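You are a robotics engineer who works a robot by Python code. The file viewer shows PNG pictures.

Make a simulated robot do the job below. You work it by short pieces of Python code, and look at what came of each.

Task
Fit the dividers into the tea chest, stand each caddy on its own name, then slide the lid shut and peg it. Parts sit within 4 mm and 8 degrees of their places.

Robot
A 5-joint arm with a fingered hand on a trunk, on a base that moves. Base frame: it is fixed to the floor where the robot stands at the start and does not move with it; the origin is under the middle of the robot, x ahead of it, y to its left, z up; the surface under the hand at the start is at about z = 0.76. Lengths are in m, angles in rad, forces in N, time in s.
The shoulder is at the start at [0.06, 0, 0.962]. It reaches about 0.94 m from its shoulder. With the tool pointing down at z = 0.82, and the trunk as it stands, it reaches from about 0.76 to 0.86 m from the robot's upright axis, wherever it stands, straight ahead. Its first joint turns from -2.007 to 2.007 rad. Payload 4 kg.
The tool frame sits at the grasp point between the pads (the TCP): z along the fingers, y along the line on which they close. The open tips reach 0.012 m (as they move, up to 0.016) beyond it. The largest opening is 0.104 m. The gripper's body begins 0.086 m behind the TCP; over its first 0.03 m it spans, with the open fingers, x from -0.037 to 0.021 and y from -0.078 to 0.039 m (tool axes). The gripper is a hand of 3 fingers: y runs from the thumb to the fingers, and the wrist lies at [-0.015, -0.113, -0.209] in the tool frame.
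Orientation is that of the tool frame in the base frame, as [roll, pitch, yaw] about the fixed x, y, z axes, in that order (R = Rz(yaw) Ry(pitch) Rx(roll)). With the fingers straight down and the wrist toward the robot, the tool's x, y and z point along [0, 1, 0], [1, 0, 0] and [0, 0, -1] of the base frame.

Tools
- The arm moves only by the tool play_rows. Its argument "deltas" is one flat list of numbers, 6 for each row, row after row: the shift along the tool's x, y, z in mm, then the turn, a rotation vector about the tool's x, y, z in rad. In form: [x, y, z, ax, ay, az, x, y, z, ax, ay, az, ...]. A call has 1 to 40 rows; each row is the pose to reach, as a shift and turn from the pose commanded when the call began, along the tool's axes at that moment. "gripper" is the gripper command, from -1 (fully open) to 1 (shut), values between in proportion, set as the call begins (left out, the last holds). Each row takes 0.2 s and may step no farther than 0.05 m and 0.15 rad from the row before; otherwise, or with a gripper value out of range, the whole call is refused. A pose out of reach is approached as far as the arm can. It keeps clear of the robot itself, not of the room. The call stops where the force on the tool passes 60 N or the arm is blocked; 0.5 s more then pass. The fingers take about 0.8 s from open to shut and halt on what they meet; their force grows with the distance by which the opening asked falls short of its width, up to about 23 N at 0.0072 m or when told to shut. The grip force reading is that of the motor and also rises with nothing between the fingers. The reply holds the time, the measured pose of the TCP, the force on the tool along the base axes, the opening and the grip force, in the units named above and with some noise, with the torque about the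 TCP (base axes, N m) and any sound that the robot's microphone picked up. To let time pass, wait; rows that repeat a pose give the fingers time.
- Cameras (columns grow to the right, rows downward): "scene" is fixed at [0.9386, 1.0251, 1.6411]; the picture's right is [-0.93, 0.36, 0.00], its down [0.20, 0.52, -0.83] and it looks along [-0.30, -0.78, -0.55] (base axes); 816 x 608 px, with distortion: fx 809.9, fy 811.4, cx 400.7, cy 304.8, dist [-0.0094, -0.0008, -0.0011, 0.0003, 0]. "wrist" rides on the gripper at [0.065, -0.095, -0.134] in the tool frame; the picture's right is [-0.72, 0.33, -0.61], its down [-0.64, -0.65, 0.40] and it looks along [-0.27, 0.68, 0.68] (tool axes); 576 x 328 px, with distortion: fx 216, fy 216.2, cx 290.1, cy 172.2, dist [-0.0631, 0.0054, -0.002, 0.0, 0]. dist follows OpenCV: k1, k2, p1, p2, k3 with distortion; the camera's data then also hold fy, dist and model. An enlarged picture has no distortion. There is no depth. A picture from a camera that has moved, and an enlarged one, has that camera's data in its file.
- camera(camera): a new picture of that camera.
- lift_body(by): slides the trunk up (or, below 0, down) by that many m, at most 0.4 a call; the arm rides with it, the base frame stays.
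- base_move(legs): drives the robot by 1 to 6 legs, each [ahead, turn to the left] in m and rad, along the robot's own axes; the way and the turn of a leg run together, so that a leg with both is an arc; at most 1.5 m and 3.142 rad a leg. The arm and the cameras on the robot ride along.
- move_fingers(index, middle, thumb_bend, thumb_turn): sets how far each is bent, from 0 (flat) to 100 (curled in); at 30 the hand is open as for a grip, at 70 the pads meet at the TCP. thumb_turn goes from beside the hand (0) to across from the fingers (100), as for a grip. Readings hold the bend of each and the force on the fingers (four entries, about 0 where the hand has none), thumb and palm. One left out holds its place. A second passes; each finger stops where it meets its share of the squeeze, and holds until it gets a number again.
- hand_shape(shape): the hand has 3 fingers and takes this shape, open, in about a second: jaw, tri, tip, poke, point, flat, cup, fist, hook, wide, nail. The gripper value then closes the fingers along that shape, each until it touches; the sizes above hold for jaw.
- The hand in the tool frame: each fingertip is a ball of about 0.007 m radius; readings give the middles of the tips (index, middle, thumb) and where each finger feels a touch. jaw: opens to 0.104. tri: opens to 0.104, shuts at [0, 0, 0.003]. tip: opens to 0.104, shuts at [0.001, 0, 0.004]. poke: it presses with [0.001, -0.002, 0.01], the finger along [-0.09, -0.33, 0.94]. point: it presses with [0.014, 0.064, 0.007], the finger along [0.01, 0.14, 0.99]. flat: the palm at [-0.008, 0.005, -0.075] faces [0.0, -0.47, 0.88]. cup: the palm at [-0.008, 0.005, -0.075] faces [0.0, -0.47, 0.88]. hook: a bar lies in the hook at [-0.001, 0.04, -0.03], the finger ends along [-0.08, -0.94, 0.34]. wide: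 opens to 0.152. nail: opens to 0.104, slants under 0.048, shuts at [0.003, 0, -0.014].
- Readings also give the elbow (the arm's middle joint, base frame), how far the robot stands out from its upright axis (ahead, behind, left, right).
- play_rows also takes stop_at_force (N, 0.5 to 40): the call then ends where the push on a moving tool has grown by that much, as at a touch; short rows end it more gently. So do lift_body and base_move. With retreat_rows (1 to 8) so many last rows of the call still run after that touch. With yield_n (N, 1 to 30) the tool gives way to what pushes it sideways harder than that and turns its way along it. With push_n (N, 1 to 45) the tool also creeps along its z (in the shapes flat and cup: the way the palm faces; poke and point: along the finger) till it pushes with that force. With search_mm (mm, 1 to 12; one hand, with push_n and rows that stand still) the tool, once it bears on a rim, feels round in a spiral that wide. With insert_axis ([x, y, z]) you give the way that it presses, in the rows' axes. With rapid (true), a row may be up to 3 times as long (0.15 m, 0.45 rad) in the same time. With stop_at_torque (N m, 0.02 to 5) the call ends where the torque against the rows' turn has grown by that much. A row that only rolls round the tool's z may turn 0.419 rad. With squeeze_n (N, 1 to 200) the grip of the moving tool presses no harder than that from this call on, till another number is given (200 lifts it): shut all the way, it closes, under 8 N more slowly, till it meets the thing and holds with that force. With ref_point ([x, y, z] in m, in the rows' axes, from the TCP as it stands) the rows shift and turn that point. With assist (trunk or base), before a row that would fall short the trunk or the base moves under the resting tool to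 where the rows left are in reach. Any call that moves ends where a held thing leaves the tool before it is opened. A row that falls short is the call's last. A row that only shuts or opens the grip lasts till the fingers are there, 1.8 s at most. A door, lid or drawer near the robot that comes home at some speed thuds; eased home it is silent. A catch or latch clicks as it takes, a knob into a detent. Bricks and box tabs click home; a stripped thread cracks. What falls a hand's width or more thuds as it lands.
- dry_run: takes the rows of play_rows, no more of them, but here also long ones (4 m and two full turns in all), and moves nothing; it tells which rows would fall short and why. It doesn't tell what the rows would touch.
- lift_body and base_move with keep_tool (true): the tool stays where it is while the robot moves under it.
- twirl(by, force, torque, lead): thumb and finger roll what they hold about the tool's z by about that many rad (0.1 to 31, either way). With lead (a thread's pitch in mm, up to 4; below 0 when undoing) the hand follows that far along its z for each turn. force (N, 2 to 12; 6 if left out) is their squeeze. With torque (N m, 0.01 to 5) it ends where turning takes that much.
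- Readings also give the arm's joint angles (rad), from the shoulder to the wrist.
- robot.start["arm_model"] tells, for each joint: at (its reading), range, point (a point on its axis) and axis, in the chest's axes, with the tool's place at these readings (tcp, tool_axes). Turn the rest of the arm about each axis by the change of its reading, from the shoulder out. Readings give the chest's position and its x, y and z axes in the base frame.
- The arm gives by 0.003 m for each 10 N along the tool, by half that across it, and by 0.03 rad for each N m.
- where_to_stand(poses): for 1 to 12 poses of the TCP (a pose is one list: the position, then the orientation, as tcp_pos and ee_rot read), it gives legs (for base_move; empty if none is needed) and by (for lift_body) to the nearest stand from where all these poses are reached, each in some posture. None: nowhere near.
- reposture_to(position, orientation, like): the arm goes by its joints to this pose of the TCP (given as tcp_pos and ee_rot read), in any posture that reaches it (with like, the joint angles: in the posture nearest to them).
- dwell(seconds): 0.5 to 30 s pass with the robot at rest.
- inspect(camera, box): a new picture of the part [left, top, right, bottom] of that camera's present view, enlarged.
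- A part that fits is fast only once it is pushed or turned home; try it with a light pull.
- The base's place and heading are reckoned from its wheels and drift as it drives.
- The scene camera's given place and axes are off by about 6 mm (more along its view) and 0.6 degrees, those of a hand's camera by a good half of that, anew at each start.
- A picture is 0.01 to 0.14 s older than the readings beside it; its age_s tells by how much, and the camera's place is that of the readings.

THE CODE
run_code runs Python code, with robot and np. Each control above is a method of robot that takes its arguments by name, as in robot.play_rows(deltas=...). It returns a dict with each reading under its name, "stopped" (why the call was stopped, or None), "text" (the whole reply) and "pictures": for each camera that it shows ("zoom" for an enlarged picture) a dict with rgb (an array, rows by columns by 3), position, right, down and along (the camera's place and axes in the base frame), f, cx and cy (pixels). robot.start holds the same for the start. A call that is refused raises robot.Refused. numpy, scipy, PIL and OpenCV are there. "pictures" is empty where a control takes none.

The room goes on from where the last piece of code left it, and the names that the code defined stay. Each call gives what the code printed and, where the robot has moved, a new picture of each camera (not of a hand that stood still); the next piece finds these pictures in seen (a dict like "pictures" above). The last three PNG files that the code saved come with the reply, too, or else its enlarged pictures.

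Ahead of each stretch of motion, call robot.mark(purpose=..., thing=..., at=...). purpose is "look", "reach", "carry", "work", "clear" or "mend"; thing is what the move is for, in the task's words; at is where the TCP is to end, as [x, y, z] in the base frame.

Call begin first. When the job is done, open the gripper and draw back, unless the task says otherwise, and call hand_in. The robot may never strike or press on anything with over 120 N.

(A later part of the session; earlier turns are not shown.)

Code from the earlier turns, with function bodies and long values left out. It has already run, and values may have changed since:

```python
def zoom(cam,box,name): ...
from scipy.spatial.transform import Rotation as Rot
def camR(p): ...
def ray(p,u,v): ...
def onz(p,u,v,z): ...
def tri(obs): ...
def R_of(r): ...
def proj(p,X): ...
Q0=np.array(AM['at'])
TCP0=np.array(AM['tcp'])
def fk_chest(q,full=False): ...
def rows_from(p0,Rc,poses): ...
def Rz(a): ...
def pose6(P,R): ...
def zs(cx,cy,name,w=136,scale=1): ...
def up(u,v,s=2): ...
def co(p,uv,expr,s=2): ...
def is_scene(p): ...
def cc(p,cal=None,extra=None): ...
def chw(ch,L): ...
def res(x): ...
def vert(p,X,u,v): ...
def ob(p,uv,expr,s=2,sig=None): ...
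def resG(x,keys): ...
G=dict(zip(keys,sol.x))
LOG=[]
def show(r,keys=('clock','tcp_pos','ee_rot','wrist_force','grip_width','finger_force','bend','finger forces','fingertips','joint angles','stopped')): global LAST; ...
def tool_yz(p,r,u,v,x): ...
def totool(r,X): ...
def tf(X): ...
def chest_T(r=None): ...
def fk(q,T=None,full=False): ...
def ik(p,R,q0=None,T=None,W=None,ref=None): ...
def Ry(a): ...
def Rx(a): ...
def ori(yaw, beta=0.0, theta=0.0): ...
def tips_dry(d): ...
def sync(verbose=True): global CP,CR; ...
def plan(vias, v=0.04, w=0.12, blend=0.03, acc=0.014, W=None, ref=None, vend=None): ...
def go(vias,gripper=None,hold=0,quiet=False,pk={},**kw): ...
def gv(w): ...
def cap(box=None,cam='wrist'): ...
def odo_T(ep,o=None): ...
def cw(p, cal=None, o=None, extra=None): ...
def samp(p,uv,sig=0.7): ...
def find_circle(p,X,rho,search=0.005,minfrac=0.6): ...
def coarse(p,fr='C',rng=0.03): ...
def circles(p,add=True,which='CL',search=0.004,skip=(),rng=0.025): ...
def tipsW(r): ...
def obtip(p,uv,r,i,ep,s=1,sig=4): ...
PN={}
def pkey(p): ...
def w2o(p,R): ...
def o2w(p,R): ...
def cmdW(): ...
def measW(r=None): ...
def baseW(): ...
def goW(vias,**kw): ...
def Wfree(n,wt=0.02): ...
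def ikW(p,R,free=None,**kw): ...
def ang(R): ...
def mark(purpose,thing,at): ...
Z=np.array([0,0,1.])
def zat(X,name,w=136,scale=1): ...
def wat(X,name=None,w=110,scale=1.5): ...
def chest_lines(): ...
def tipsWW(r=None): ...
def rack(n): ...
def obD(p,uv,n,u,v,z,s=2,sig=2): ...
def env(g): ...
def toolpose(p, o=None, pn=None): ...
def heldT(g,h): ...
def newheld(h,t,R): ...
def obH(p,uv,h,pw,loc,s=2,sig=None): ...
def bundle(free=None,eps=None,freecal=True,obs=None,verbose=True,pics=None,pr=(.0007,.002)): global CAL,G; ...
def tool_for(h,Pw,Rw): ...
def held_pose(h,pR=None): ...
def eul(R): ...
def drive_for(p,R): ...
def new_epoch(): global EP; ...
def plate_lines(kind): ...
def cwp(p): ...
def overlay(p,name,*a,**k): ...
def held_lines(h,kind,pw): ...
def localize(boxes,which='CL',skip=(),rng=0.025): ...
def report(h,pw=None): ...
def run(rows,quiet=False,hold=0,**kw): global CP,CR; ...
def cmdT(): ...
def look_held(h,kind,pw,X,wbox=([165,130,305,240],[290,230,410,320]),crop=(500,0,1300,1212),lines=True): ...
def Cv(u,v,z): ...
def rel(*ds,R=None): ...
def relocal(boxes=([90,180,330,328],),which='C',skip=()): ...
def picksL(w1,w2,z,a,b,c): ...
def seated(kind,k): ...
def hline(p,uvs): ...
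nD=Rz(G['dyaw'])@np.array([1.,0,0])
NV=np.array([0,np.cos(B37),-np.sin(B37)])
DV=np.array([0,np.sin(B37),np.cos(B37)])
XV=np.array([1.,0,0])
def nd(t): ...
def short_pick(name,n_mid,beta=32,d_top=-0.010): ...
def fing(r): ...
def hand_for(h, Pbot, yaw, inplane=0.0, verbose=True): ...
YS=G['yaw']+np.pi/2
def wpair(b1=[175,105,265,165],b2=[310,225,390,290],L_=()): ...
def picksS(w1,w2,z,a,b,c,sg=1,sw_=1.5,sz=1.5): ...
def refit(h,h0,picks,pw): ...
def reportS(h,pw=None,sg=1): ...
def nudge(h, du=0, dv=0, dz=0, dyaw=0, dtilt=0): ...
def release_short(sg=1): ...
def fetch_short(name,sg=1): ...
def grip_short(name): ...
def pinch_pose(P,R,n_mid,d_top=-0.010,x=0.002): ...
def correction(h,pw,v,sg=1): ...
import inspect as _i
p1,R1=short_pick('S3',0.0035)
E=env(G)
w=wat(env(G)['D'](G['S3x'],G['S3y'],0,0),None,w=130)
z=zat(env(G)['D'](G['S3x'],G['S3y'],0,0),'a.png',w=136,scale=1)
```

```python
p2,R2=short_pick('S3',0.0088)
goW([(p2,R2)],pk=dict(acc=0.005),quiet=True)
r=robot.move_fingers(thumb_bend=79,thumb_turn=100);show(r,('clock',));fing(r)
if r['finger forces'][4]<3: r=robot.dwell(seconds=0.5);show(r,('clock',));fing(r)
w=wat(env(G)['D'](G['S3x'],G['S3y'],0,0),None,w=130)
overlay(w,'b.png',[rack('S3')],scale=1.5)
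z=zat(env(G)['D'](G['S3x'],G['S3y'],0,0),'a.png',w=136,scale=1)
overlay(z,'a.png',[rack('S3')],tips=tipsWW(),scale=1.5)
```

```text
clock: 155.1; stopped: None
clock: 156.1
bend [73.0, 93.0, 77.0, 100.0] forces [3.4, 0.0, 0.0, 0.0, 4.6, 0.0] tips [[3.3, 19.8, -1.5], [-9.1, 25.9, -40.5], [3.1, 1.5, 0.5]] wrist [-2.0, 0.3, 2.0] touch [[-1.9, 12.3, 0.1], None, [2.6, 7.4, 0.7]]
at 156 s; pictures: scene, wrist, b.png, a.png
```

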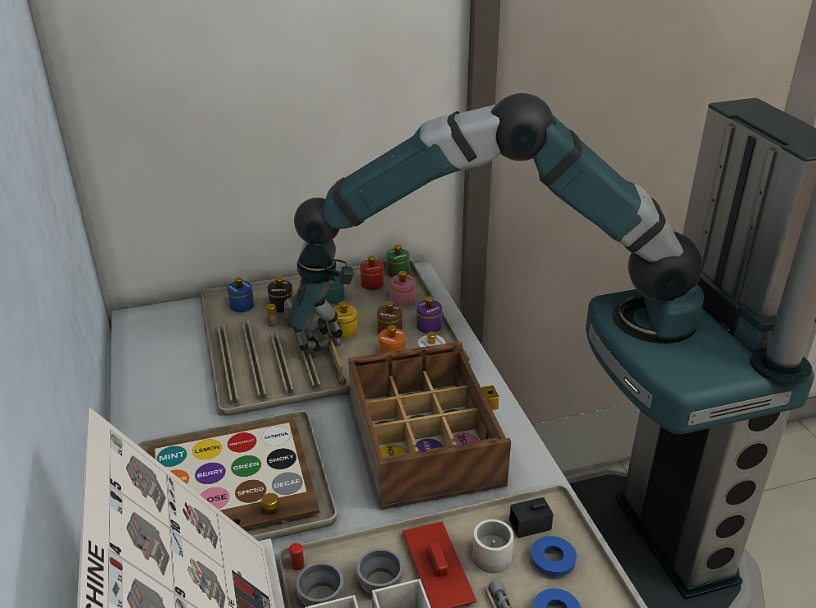

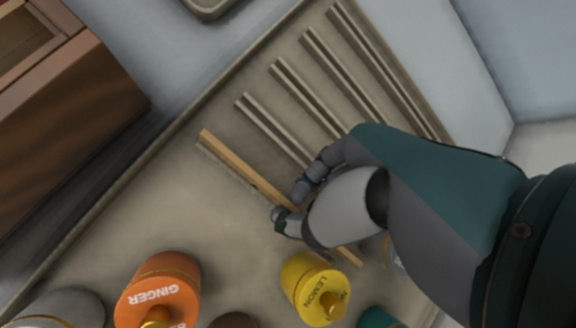

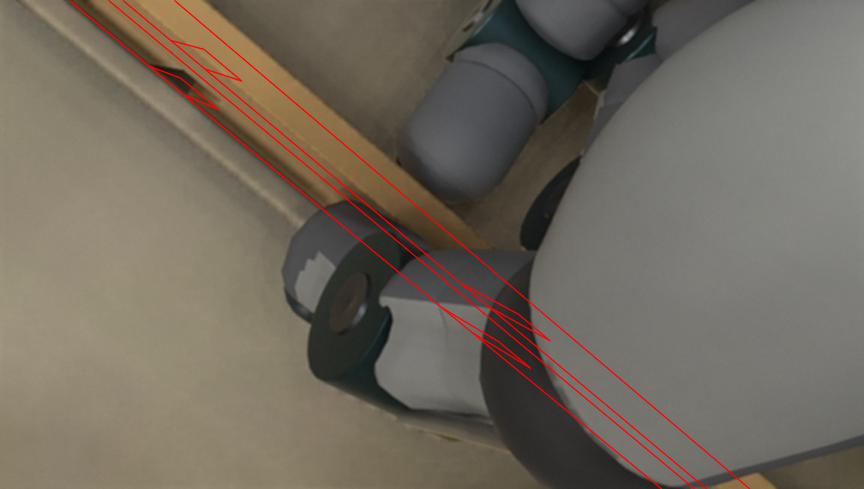

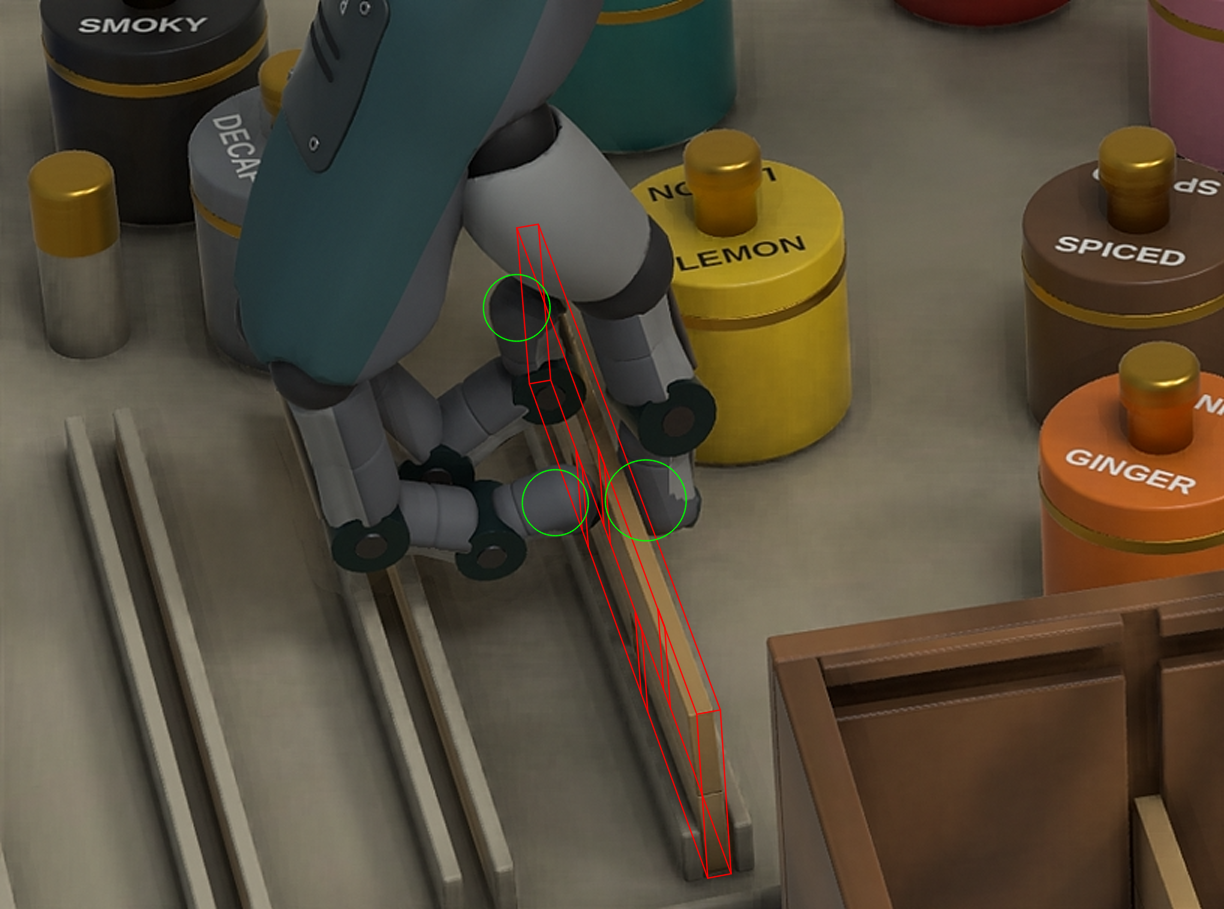

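```python
newheld('g1',*heldT(G,'f5'))
p0,R0=cmdW();E=env(G)
pt,Rt=hand_for('g1',E['C'](0,G['p'],0.088),G['yaw']-np.pi/2)
mark('carry','short divider',pt-0.075*Z)
r=goW([(p0+0.03*Z,R0)],pk=dict(acc=0.006,v=0.02));fing(r)
```

```text
hand [0.5851 0.205  0.8907] [-88.7736  68.3303 -10.4402] q [-0.2091  0.2941  0.      1.8123  0.      1.1478  1.6203] plate yaw,inplane,lean [-0.      0.     32.3766]
Traceback (most recent call last):
  File "code89", line 5, in <module>
    r=goW([(p0+0.03*Z,R0)],pk=dict(acc=0.006,v=0.02));fing(r)
  File "code23", line 10, in goW
    def goW(vias,**kw): return go([w2o(*v) for v in vias],**kw)
                               ~~^^^^^^^^^^^^^^^^^^^^^^^^^^^^^^
  File "code20", line 51, in go
    return run(plan(vias,**pk),quiet,hold,**kw)
  File "code33", line 7, in run
    r=robot.play_rows(deltas=rows_from(CP,CR,[(p,R) for p,R,*_ in part]),**kw)
Refused: row 1 steps farther than a row can; nothing moved
at 156 s; pictures: scene, wrist
```

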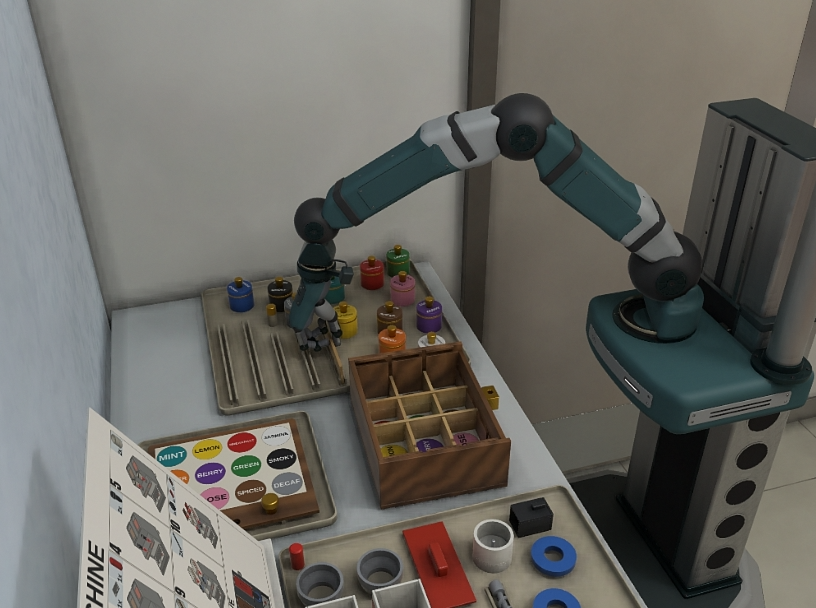

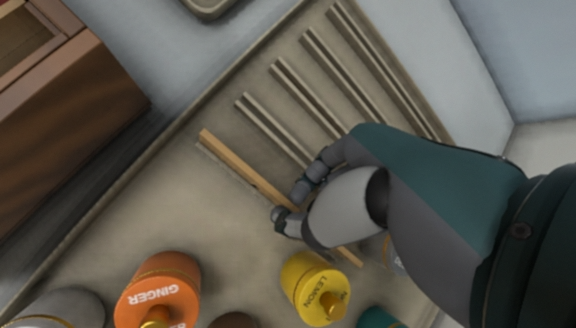

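```python
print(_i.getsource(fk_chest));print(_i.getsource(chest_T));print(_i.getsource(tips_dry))
import types
used=set()
def names(co):
    s=set(co.co_names)
    for c in co.co_consts:
        if isinstance(c,types.CodeType): s|=names(c)
    return s
fs={k:v for k,v in globals().items() if isinstance(v,types.FunctionType) and v.__globals__ is globals()}
for k,v in fs.items(): used|=names(v.__code__)
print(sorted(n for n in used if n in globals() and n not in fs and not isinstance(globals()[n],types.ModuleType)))
print(sorted(fs))
```

```text
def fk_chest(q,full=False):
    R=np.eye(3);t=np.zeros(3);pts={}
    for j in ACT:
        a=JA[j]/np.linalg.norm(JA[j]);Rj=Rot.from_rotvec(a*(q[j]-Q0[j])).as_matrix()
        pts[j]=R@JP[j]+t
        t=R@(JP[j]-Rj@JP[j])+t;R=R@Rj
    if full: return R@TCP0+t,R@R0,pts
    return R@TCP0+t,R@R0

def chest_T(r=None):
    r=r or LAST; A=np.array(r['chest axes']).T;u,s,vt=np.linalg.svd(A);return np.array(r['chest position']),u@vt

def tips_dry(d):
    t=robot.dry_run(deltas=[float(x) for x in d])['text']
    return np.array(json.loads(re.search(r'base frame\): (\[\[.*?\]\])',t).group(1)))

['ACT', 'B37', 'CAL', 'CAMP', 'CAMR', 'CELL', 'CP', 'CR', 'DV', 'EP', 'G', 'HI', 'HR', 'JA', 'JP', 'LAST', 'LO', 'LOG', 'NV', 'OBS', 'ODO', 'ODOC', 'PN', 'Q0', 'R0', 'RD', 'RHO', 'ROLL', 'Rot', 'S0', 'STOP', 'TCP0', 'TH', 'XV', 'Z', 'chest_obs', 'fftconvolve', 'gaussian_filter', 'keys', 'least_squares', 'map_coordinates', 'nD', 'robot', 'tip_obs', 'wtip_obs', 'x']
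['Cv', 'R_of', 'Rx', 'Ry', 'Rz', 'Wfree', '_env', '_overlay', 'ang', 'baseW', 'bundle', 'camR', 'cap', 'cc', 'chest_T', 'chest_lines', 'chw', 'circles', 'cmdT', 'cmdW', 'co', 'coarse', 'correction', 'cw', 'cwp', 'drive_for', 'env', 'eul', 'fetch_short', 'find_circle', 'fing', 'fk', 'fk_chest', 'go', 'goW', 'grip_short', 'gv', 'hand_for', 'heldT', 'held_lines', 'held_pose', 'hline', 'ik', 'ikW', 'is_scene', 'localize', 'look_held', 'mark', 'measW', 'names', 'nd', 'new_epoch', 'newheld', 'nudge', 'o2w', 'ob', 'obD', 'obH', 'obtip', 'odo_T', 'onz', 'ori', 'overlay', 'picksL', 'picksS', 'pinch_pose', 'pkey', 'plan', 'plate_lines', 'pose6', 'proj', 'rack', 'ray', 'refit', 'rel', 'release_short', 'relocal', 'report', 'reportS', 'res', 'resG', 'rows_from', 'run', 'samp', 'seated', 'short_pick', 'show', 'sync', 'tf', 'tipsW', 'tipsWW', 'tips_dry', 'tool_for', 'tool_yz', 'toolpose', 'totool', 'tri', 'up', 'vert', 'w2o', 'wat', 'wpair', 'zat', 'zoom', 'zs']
at 156 s; pictures: none, as the robot has not moved
```

```python
A_=np.array(robot.start['arm_model']['tool_axes']).T;u_,s_,vt_=np.linalg.svd(A_);R0=u_@vt_
print(R0,TCP0,Q0)
errs=[]
for r_ in LOG[-12:]:
    if 'joint angles' in r_:
        pp,RR=fk(np.array(r_['joint angles']),chest_T(r_));errs.append(np.r_[(pp-np.array(r_['tcp_pos']))*1000,np.degrees(Rot.from_matrix(RR@R_of(r_).T).as_rotvec())])
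print(np.round(errs,2))
# try the transposed one as a check
Rk=R0.copy();R0=Rk.T
pp,RR=fk(np.array(LAST['joint angles']));print('transposed',np.degrees(Rot.from_matrix(RR@R_of(LAST).T).as_rotvec()))
R0=Rk
pc,Rc=cmdW();q_,pp,RR=ikW(pc,Rc);print(np.degrees(Rot.from_matrix(RR@Rc.T).as_rotvec()),(pp-pc)*1000)
```

```text
[[ 0.0034  1.     -0.0001]
 [ 1.     -0.0034 -0.0047]
 [-0.0047 -0.0001 -1.    ]] [0.5501 0.0099 0.1456] [ 0.0098 -0.0501  0.      1.6867  0.      0.8594 -0.008 ]
[[ 1.08  0.17  0.81 -0.   -0.05 -0.06]
 [ 1.08  0.6  -1.9   0.1  -0.01  0.07]
 [ 0.33  0.11 -0.69  0.05 -0.1  -0.  ]
 [ 0.07  1.13 -1.38 -0.02 -0.11  0.07]
 [-0.15 -0.34 -0.3   0.04  0.08 -0.16]
 [-0.93 -0.38 -1.02  0.03  0.07  0.07]
 [ 0.02  0.68 -1.21  0.07 -0.02  0.01]
 [ 1.22  0.17  0.25  0.07 -0.03  0.01]
 [ 1.11  0.27  0.3   0.07 -0.03  0.01]
 [ 0.11  0.04 -0.9   0.14  0.03 -0.18]
 [-0.22  1.14 -0.78  0.09 -0.02 -0.12]
 [-0.62  1.32 -0.91  0.13  0.07 -0.12]]
transposed [ 0.3717  0.315  -0.2706]
[ 0.0008 -0.0004  0.0001] [-0. -0.  0.]
at 156 s; pictures: none, as the robot has not moved
```

```python
pm,Rm=measW();E=env(G)
Ptop=E['D'](G['S3x'],G['S3y'],0,0)+0.0012*nD
newheld('g1',Rm.T@(Ptop-pm),Rm.T@Rz(G['dyaw'])@Ry(np.radians(2.5)))
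print(nd(heldT(G,'g1')[0]),eul(np.array([NV,XV,-DV])@heldT(G,'g1')[1]),eul(np.array([NV,XV,-DV])@heldT(G,'f5')[1]))
pt,Rt=hand_for('g1',E['C'](0,G['p'],0.088),G['yaw']-np.pi/2)
mark('carry','short divider',pt-0.075*Z)
pc,Rc=cmdW()
r=goW([(pc+0.03*Z,Rc)],pk=dict(acc=0.006,v=0.02));fing(r)
pw=cap()
w1,w2=wpair(L_=[held_lines('g1','S',pw)])
z=zat(held_pose('g1')[0]-0.02*Z,'a.png',w=136,scale=1)
overlay(z,'a.png',[held_lines('g1','S',pw)],scale=1.5)
```

```text
[ 1.5  9.1 -9.6] [-0.3233  1.8125  7.3864] [-2.5717 13.6483  2.195 ]
hand [0.5905 0.2167 0.8895] [-97.6713  36.4535  -1.8155] q [-0.2441  0.2465  0.      1.8814  0.      1.0471  1.8614] plate yaw,inplane,lean [-0.      0.      6.8317]
clock: 157.4; wrist_force: [0.4, 0.0, -0.4]; grip_width: 0.0037; finger_force: 4.8; stopped: None
   at [ 0.6441 -0.1094  0.8233] [-4.7191 32.1196 -1.8335]
bend [72.0, 93.0, 79.0, 100.0] forces [4.6, 0.0, 0.0, 0.1, 4.7, 0.0] tips [[3.3, 21.3, -0.9], [-9.1, 25.9, -40.5], [2.4, 2.2, 0.2]] wrist [0.4, 0.0, -0.4] touch [[2.8, 12.1, 1.7], None, [3.2, 8.5, 1.0]]
at 157 s; pictures: scene, wrist, b.png, a.png
```

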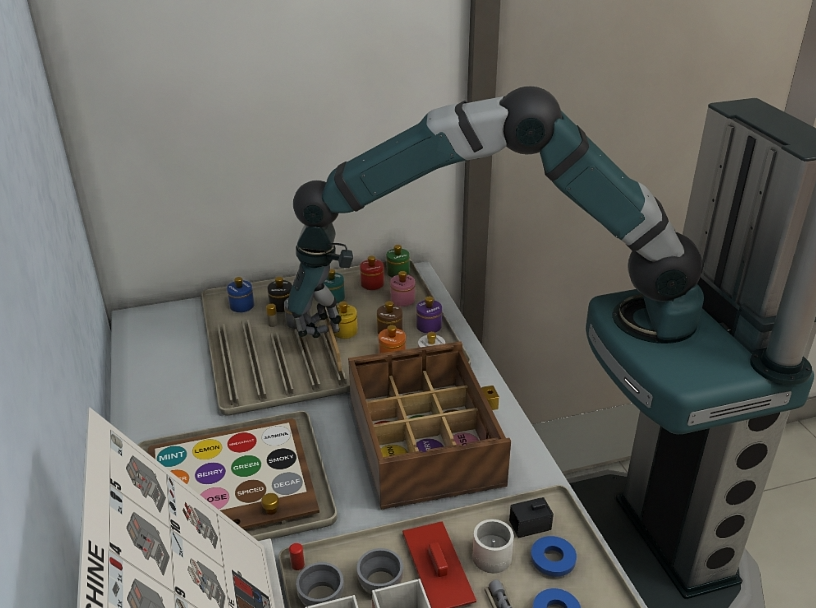

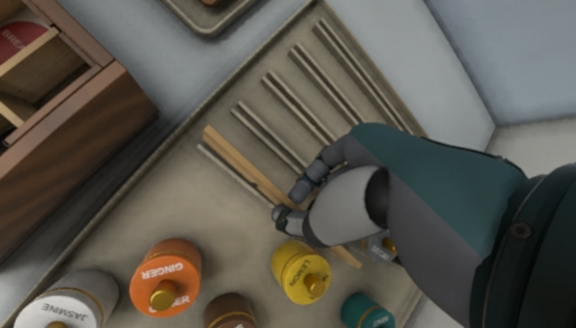

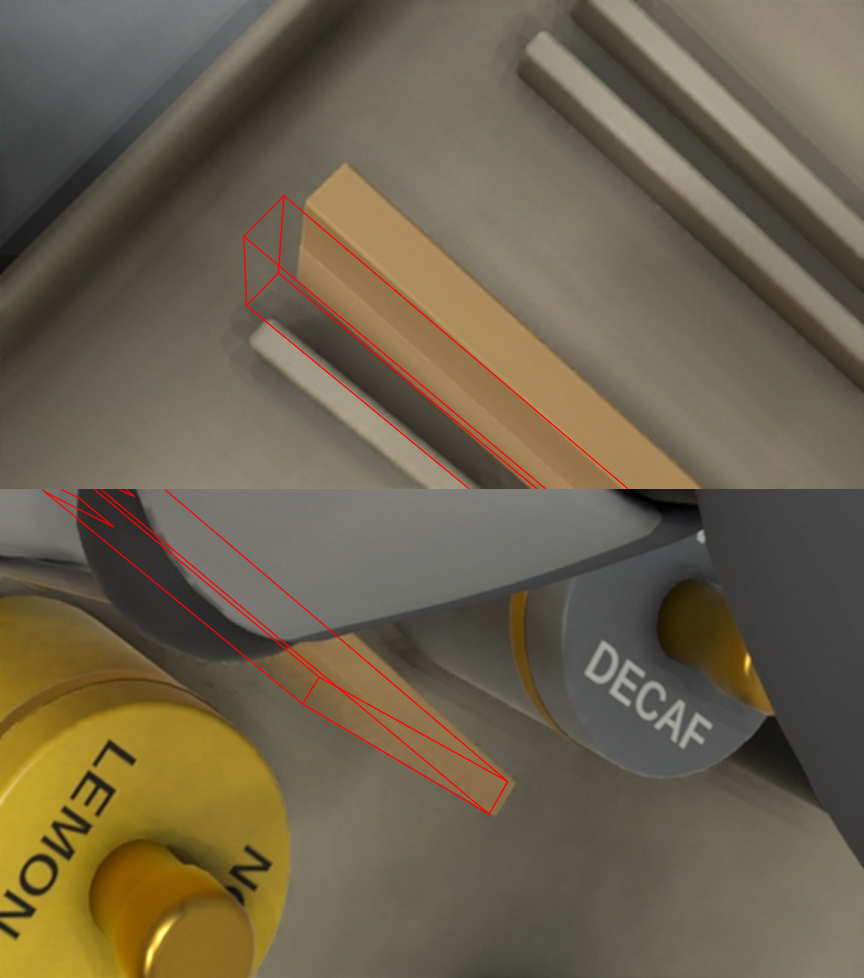

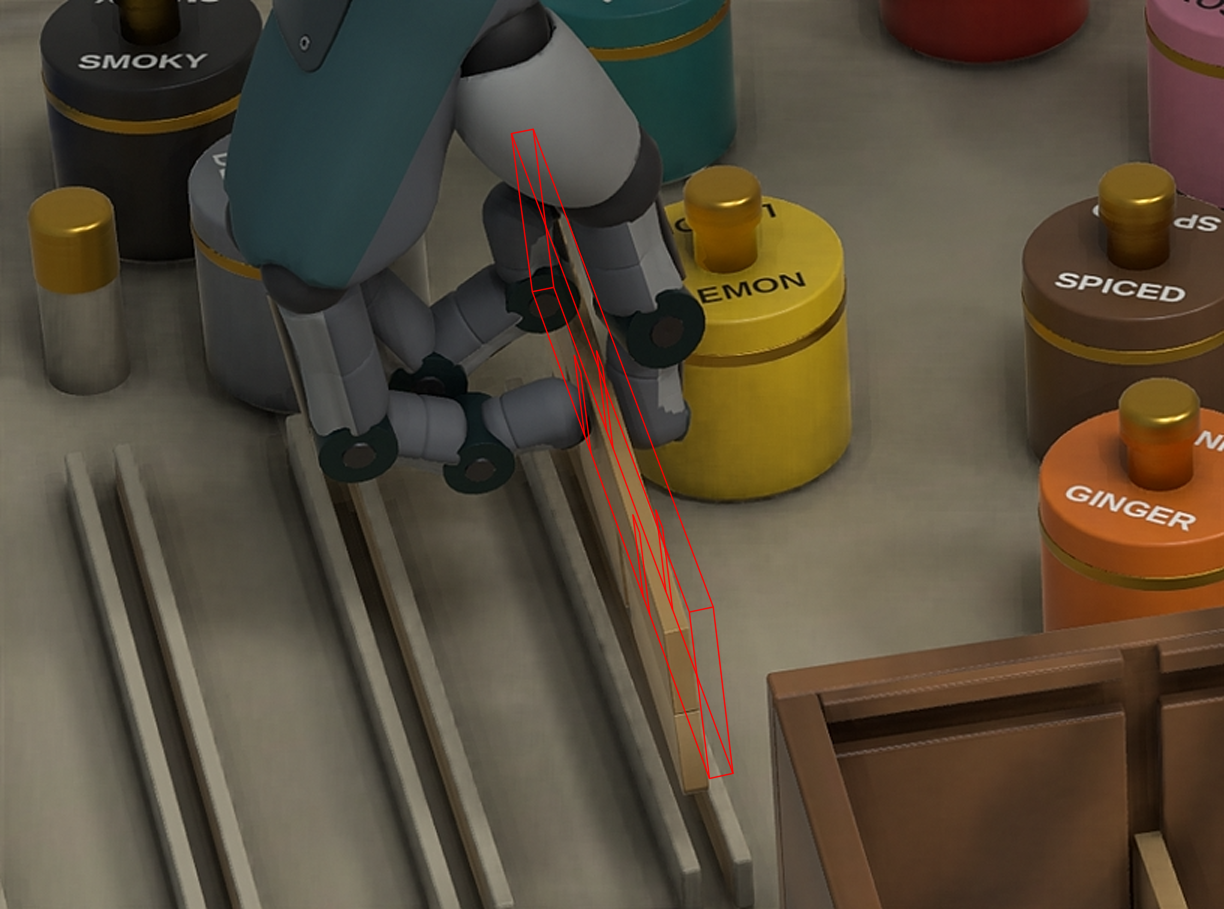

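```python
picks=picksS(w1,w2,z,[(305,205),(346,163),(298,277)],[(497,327),(516,294),None],[])
for uv,l in [((665,632),'td/2,lenS/2,0'),((688,628),'-td/2,lenS/2,0'),((675,714),'td/2,lenS/2,hm-dh'),((699,710),'-td/2,lenS/2,hm-dh'),((684,792),'td/2,lenS/2-ch/2,-dh+ch/2'),((708,788),'-td/2,lenS/2-ch/2,-dh+ch/2')]:
    picks.append((z,(uv[0]*2/1.5,uv[1]*2/1.5),l))
refit('g2','g1',picks,pw)
pt,Rt=hand_for('g2',E['C'](0,G['p'],0.088),G['yaw']-np.pi/2)
w1,w2=wpair(L_=[held_lines('g2','S',pw)])
overlay(z,'a.png',[held_lines('g2','S',pw)],scale=1.5)
```

```text
in hand [-0.1 11.9 -9.3] [-1.8935  1.848   7.3307]
hand [0.5921 0.2193 0.8897] [-96.1011  36.4935  -1.8656] q [-0.2483  0.2535  0.      1.8704  0.      1.0515  1.8382] plate yaw,inplane,lean [-0.     0.     6.765]
at 157 s; pictures: b.png, a.png
```

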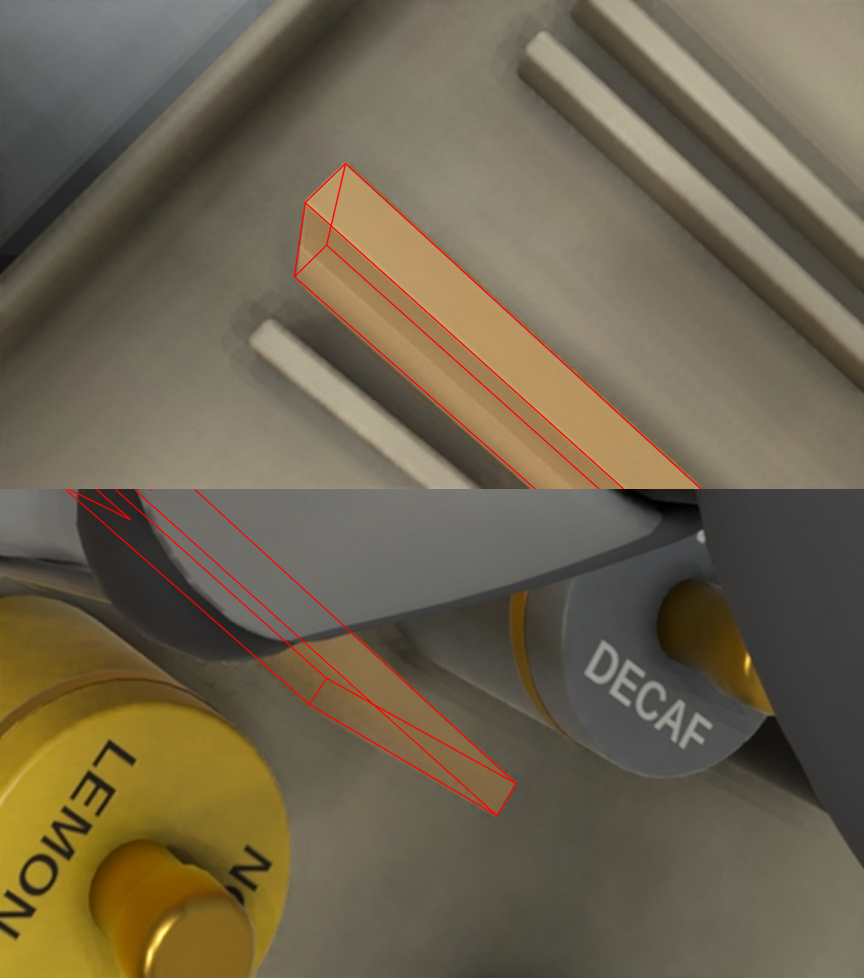

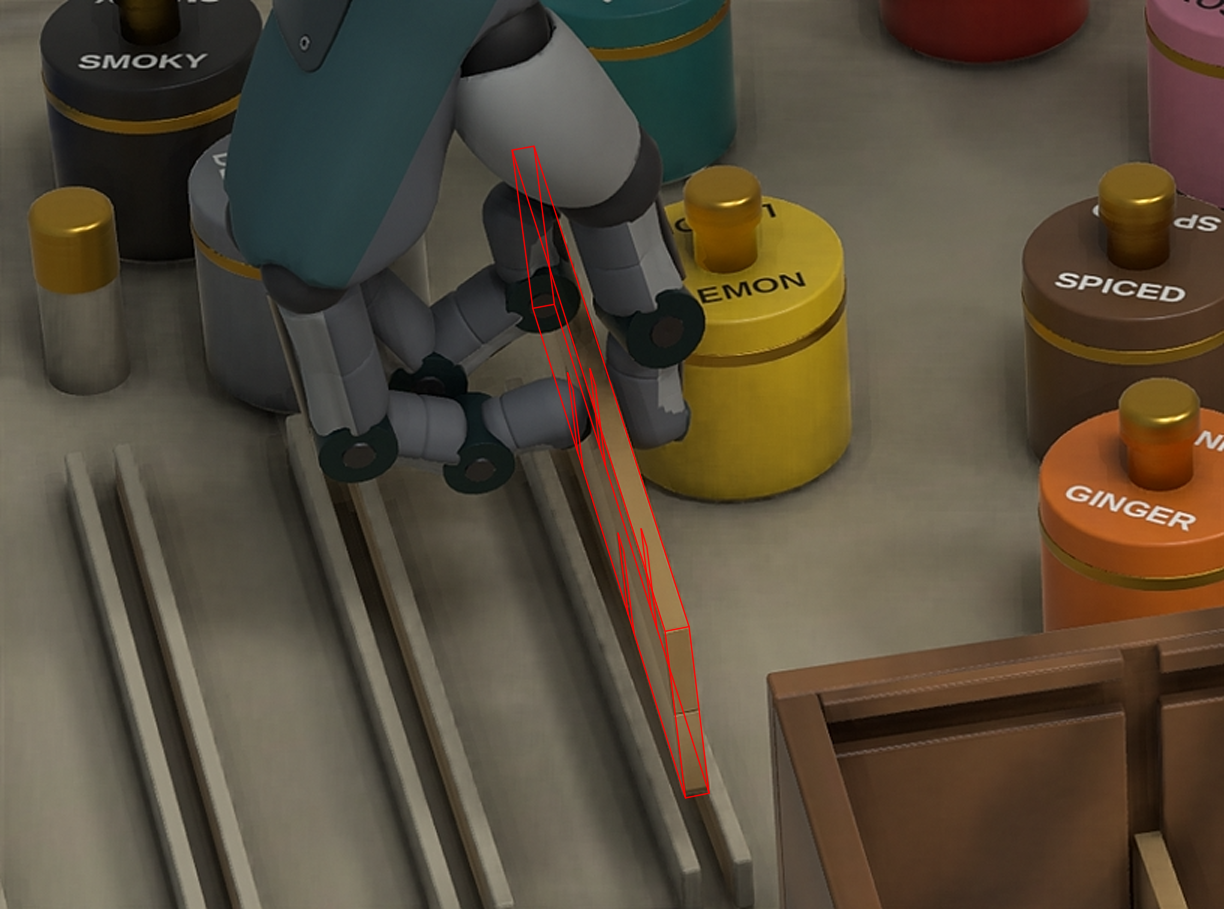

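```python
pc,Rc=cmdW()
pt,Rt=hand_for('g2',E['C'](0,G['p'],0.087),G['yaw']-np.pi/2)
pa=np.r_[pc[:2],0.905]
vias=[(pa,Rc),(pt+0.018*Z,Rt),(pt,Rt)]
rows=plan([w2o(*v) for v in vias],blend=0.025,vend=0.006)
for p_,R_,q_ in rows:
    P_,Rr=held_pose('g2',o2w(p_,R_));print(np.round(P_,3),np.round([ (P_+Rr@np.array([0,y*G['lenS']/2,-G['dh']]))[2] for y in (-1,1)],3),np.round(ang(o2w(p_,R_)[1]),1))
```

```text
hand [0.5921 0.2193 0.8887] [-96.1011  36.4935  -1.8656] q [-0.2483  0.2548  0.      1.8717  0.      1.0489  1.8382] plate yaw,inplane,lean [-0.     0.     6.765]
[ 0.656 -0.111  0.848] [0.808 0.809] [-4.9 32.  -1.8]
[ 0.656 -0.111  0.875] [0.835 0.836] [-4.9 32.  -1.8]
[ 0.655 -0.108  0.908] [0.868 0.869] [-5.7 32.  -1.7]
[ 0.652 -0.089  0.915] [0.875 0.878] [-11.1  32.1  -1. ]
[ 0.648 -0.066  0.915] [0.874 0.879] [-17.8  32.5  -0.3]
[ 0.643 -0.043  0.915] [0.873 0.88 ] [-24.5  33.    0.4]
[ 0.639 -0.02   0.915] [0.872 0.88 ] [-31.2  33.7   0.8]
[0.634 0.003 0.915] [0.872 0.881] [-38.   34.4   1.1]
[0.63  0.026 0.915] [0.872 0.881] [-44.7  35.2   1.1]
[0.625 0.049 0.915] [0.872 0.881] [-51.5  35.9   1. ]
[0.62  0.073 0.915] [0.873 0.88 ] [-58.2  36.5   0.6]
[0.615 0.096 0.915] [0.874 0.879] [-64.9  36.9   0.1]
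[0.61  0.12  0.915] [0.874 0.879] [-71.7  37.2  -0.4]
[0.605 0.144 0.916] [0.875 0.878] [-78.4  37.2  -1. ]
[0.6   0.165 0.916] [0.876 0.877] [-84.3  37.1  -1.4]
[0.596 0.183 0.916] [0.877 0.877] [-89.3  36.9  -1.7]
[0.593 0.197 0.916] [0.877 0.877] [-93.2  36.7  -1.8]
[0.591 0.206 0.914] [0.875 0.875] [-95.8  36.5  -1.9]
[0.591 0.208 0.904] [0.865 0.865] [-96.1  36.5  -1.9]
[0.591 0.208 0.898] [0.859 0.859] [-96.1  36.5  -1.9]
at 157 s; pictures: none, as the robot has not moved
```

```python
r=run(rows);fing(r)
pw=cap();reportS('g2',pw,-1)
w1,w2=wpair(L_=[held_lines('g2','S',pw)])
z=zat(E['C'](0,G['p'],0.075),'a.png',w=150,scale=1)
overlay(z,'a.png',[held_lines('g2','S',pw)],scale=1.5)
overlay(pw,'c.png',[held_lines('g2','S',pw),chest_lines()],scale=2)
```

```text
clock: 161.6; wrist_force: [0.2, 0.0, 0.1]; grip_width: 0.0034; finger_force: 4.3; stopped: None
   at [0.5906 0.2188 0.8886] [-96.0485  36.4741  -2.0054]
bend [72.0, 93.0, 79.0, 100.0] forces [4.6, 0.1, 0.1, 0.0, 4.5, 0.0] tips [[3.3, 21.3, -0.9], [-9.1, 25.9, -40.5], [2.4, 2.2, 0.2]] wrist [0.2, 0.0, 0.1] touch [[2.8, 12.3, 2.5], None, [2.3, 7.2, 1.4]]
  lower corner [-87.1  59.   88.8]  lower corner [84.  59.2 88.4] yaw,inplane,lean [ 0.0614 -0.1331  6.7529]
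at 162 s; pictures: scene, wrist, b.png, a.png, c.png
```

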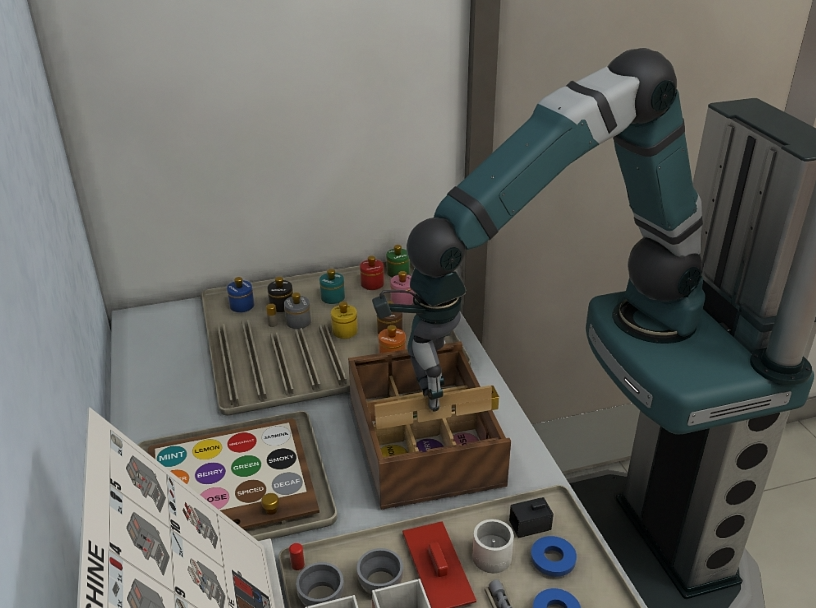

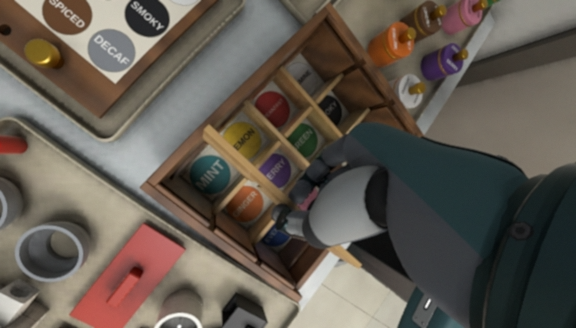

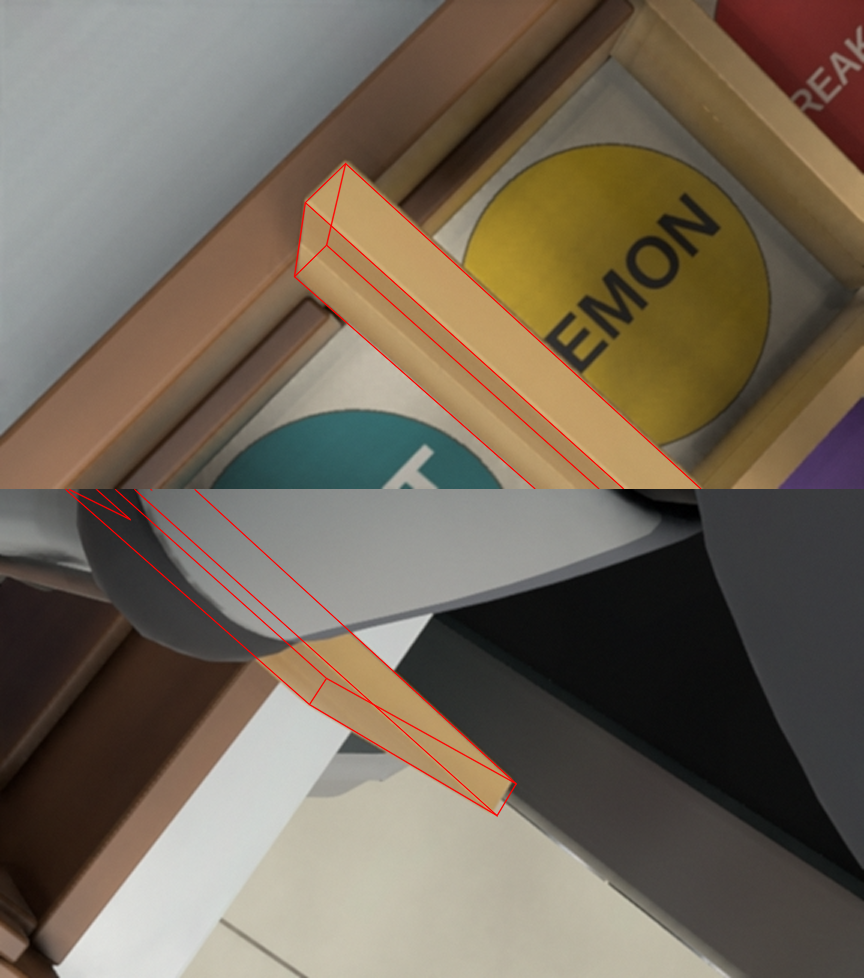

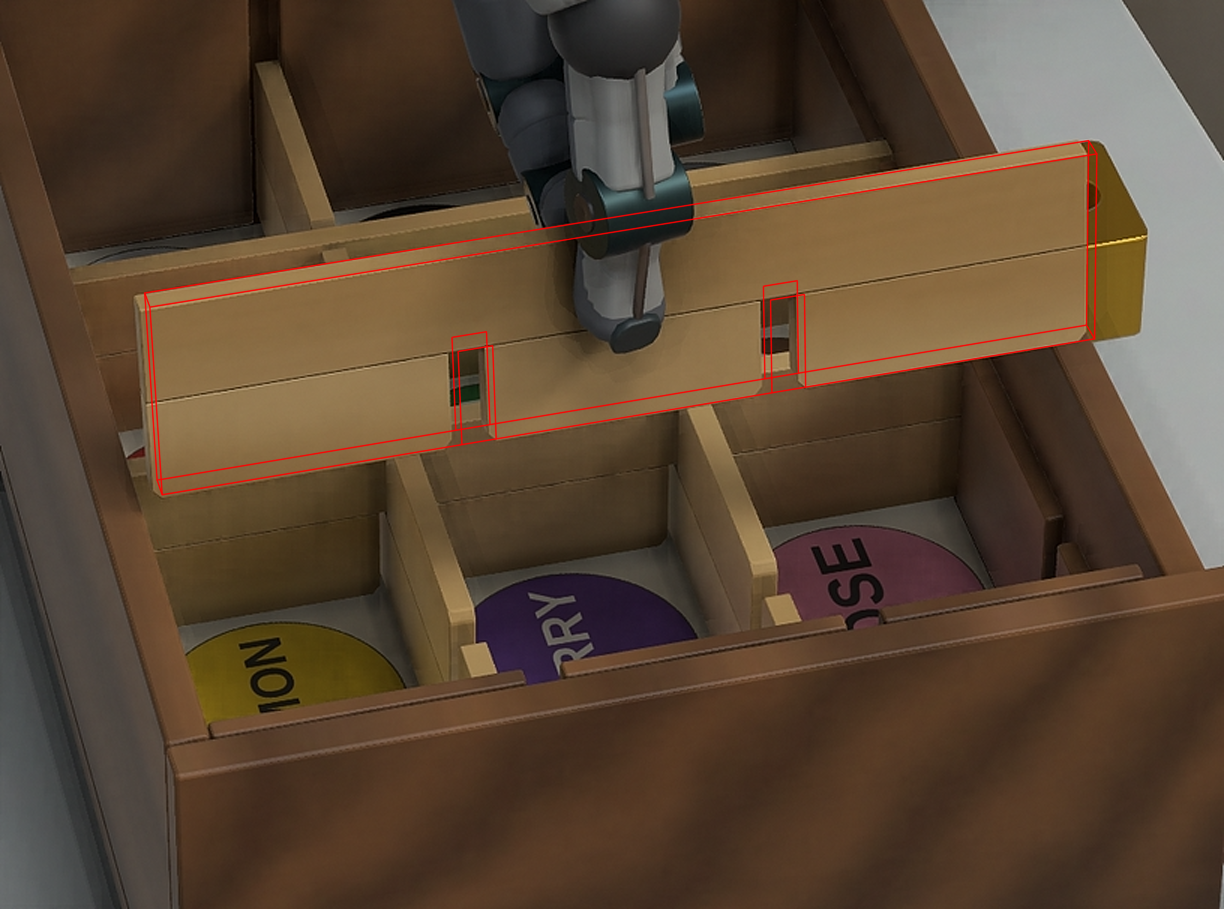

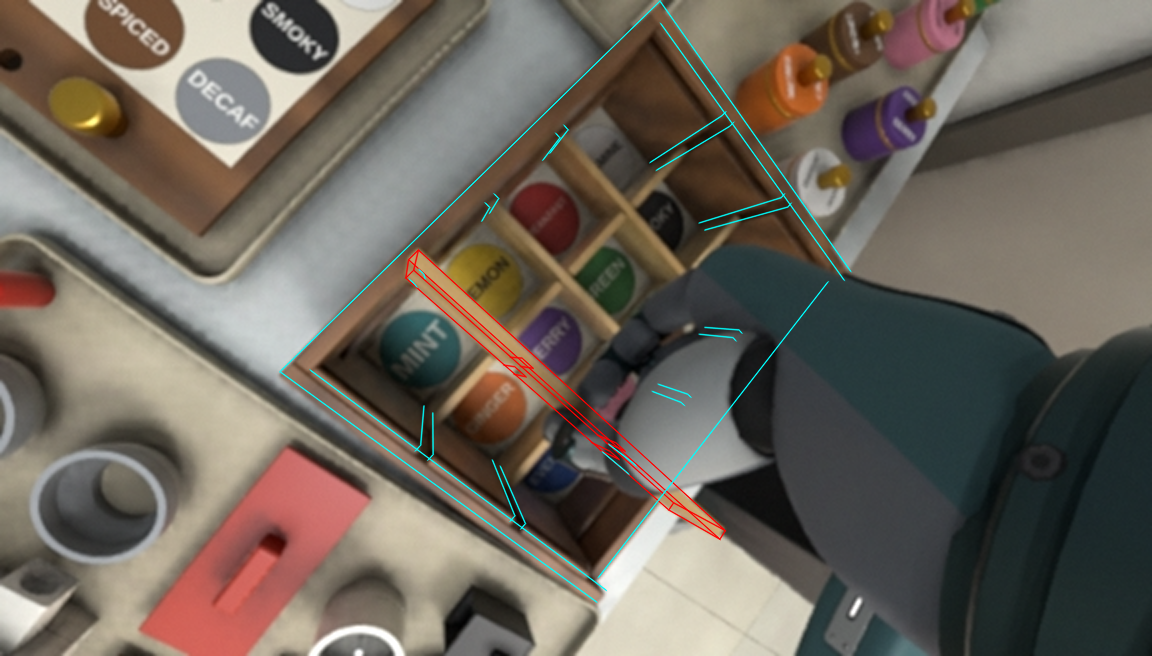

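```python
pw=relocal(boxes=([170,70,330,230],[200,60,360,170]))
picks=picksS(w1,w2,z,[(305,204),(346,162),(297,277)],[(496,326),(515,294),None],[(138,307),(146,403),(1088,155),(1087,247),(159,495),(1081,340),(134,295),(1081,143)],sg=-1)
refit('g3','g2',picks,pw);reportS('g3',pw,-1);print(PN[pkey(pw)])
print(correction('g3',pw,G['p'],-1))
overlay(z,'a.png',[held_lines('g3','S',pw)],scale=1.5)
w1,w2=wpair(L_=[held_lines('g3','S',pw),chest_lines()])
```

```text
12 circles
in hand [-0.1 11.9 -9.2] [-1.9496  1.9268  7.5226]
  lower corner [-85.6  58.4  88.4]  lower corner [85.5 58.5 87.9] yaw,inplane,lean [ 0.0537 -0.1703  6.5549]
[-0.0017 -0.0008  0.      0.0036  0.0061  0.0009]
(np.float64(0.07908093949588095), np.float64(-1.6008924811923464), np.float64(88.14137476498018), np.float64(-0.053743591065664675), np.float64(0.1703012584933061), np.float64(6.5549453235709345))
at 162 s; pictures: a.png, b.png
```

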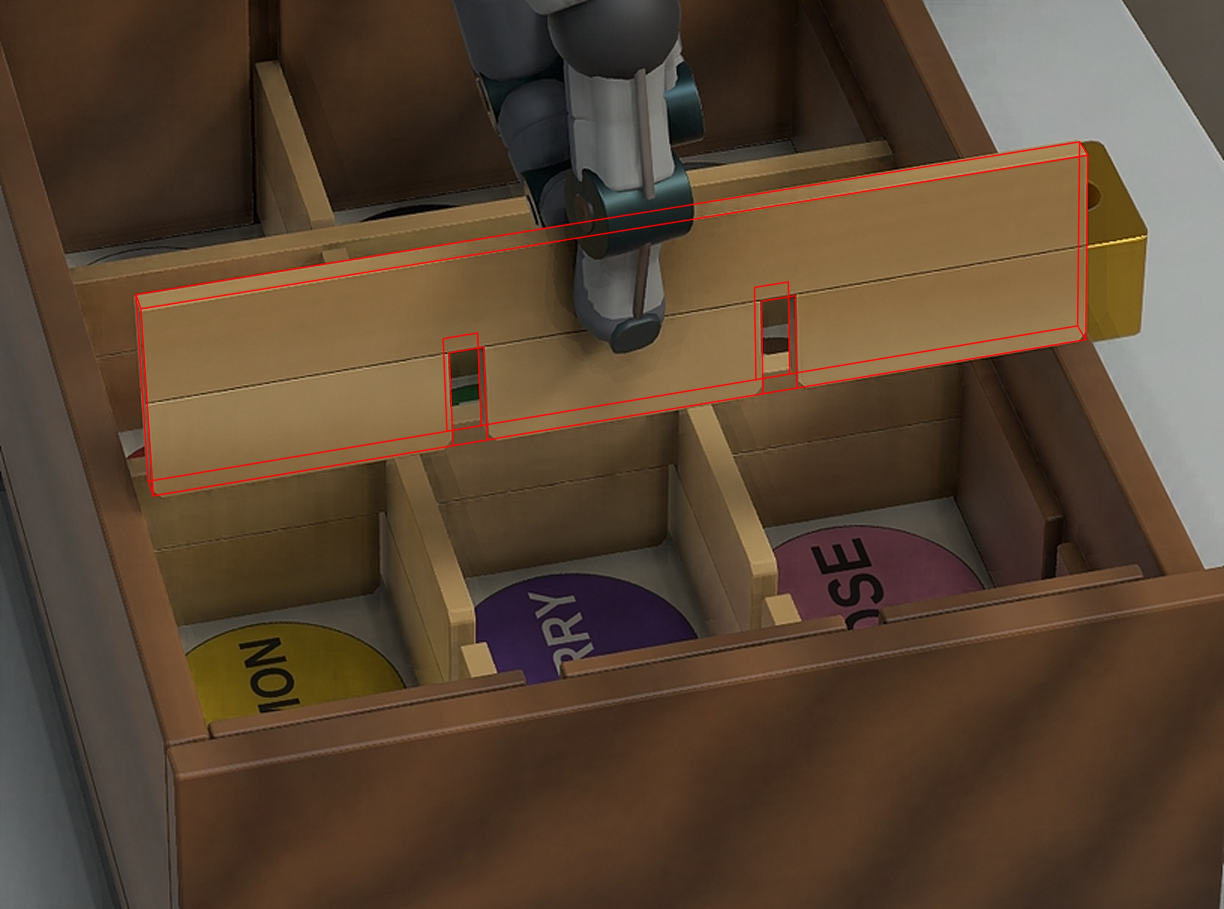

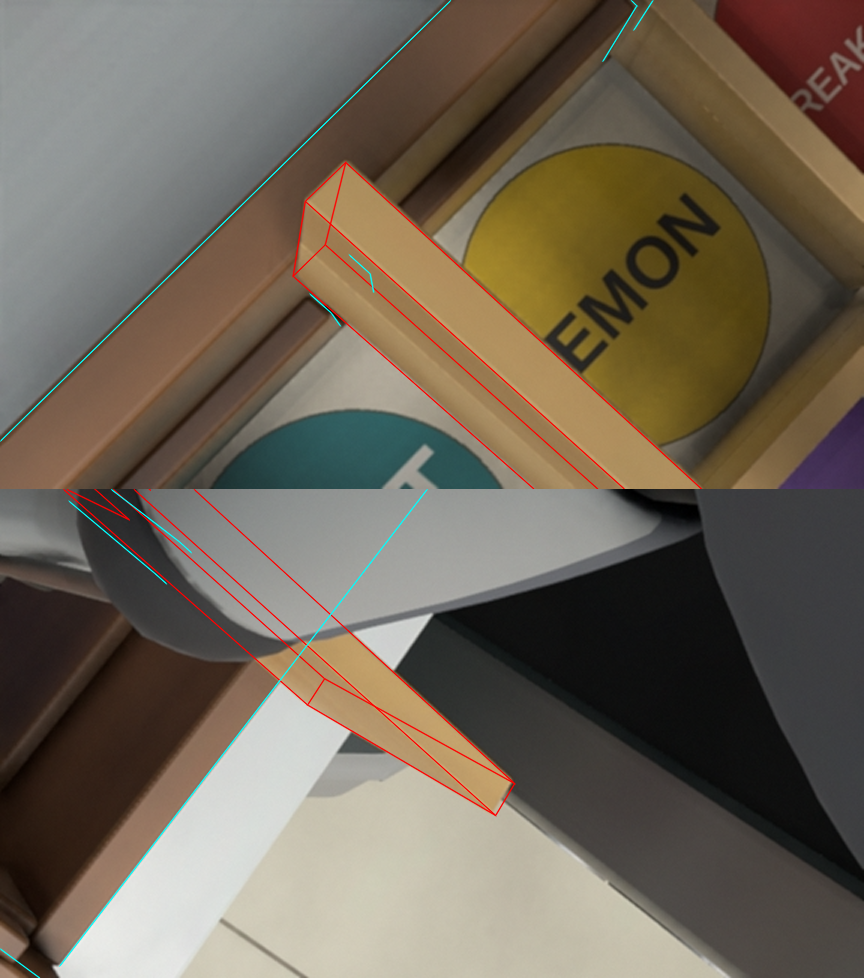

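```python
h='g3'
v1=nudge(h,du=0.1,dv=-1.6,dz=-4.0,dyaw=-0.05,dtilt=0.15)
v2=nudge(h,du=0.1,dv=-1.6,dz=-46.5,dyaw=-0.05,dtilt=0.15)
r=goW([v1,v2],pk=dict(v=0.005,acc=0.003,blend=0.002),stop_at_force=2.5);fing(r)
pw=relocal(boxes=([170,70,330,230],));reportS(h,pw,-1)
w1,w2=wpair(L_=[held_lines(h,'S',pw),chest_lines()])
z=zat(E['C'](0,G['p'],0.06),'a.png',w=150,scale=1)
overlay(z,'a.png',[held_lines(h,'S',pw)],scale=1.5)
```

```text
clock: 164.3; wrist_force: [-0.6, -0.5, 1.1]; grip_width: 0.0034; finger_force: 5.0; stopped: None
   at [0.5927 0.2182 0.841 ] [-95.934   36.5314  -1.9481]
bend [72.0, 93.0, 79.0, 100.0] forces [4.7, 0.1, 0.1, 0.1, 4.7, 0.0] tips [[3.3, 21.3, -0.9], [-9.1, 25.9, -40.5], [2.4, 2.2, 0.2]] wrist [-0.6, -0.5, 1.1] touch [[1.8, 12.8, 1.8], None, [3.1, 7.8, 1.0]]
3 circles
  lower corner [-85.4  56.6  41. ]  lower corner [85.7 56.9 41.1] yaw,inplane,lean [0.1103 0.0314 6.8269]
at 164 s; pictures: scene, wrist, b.png, a.png
```

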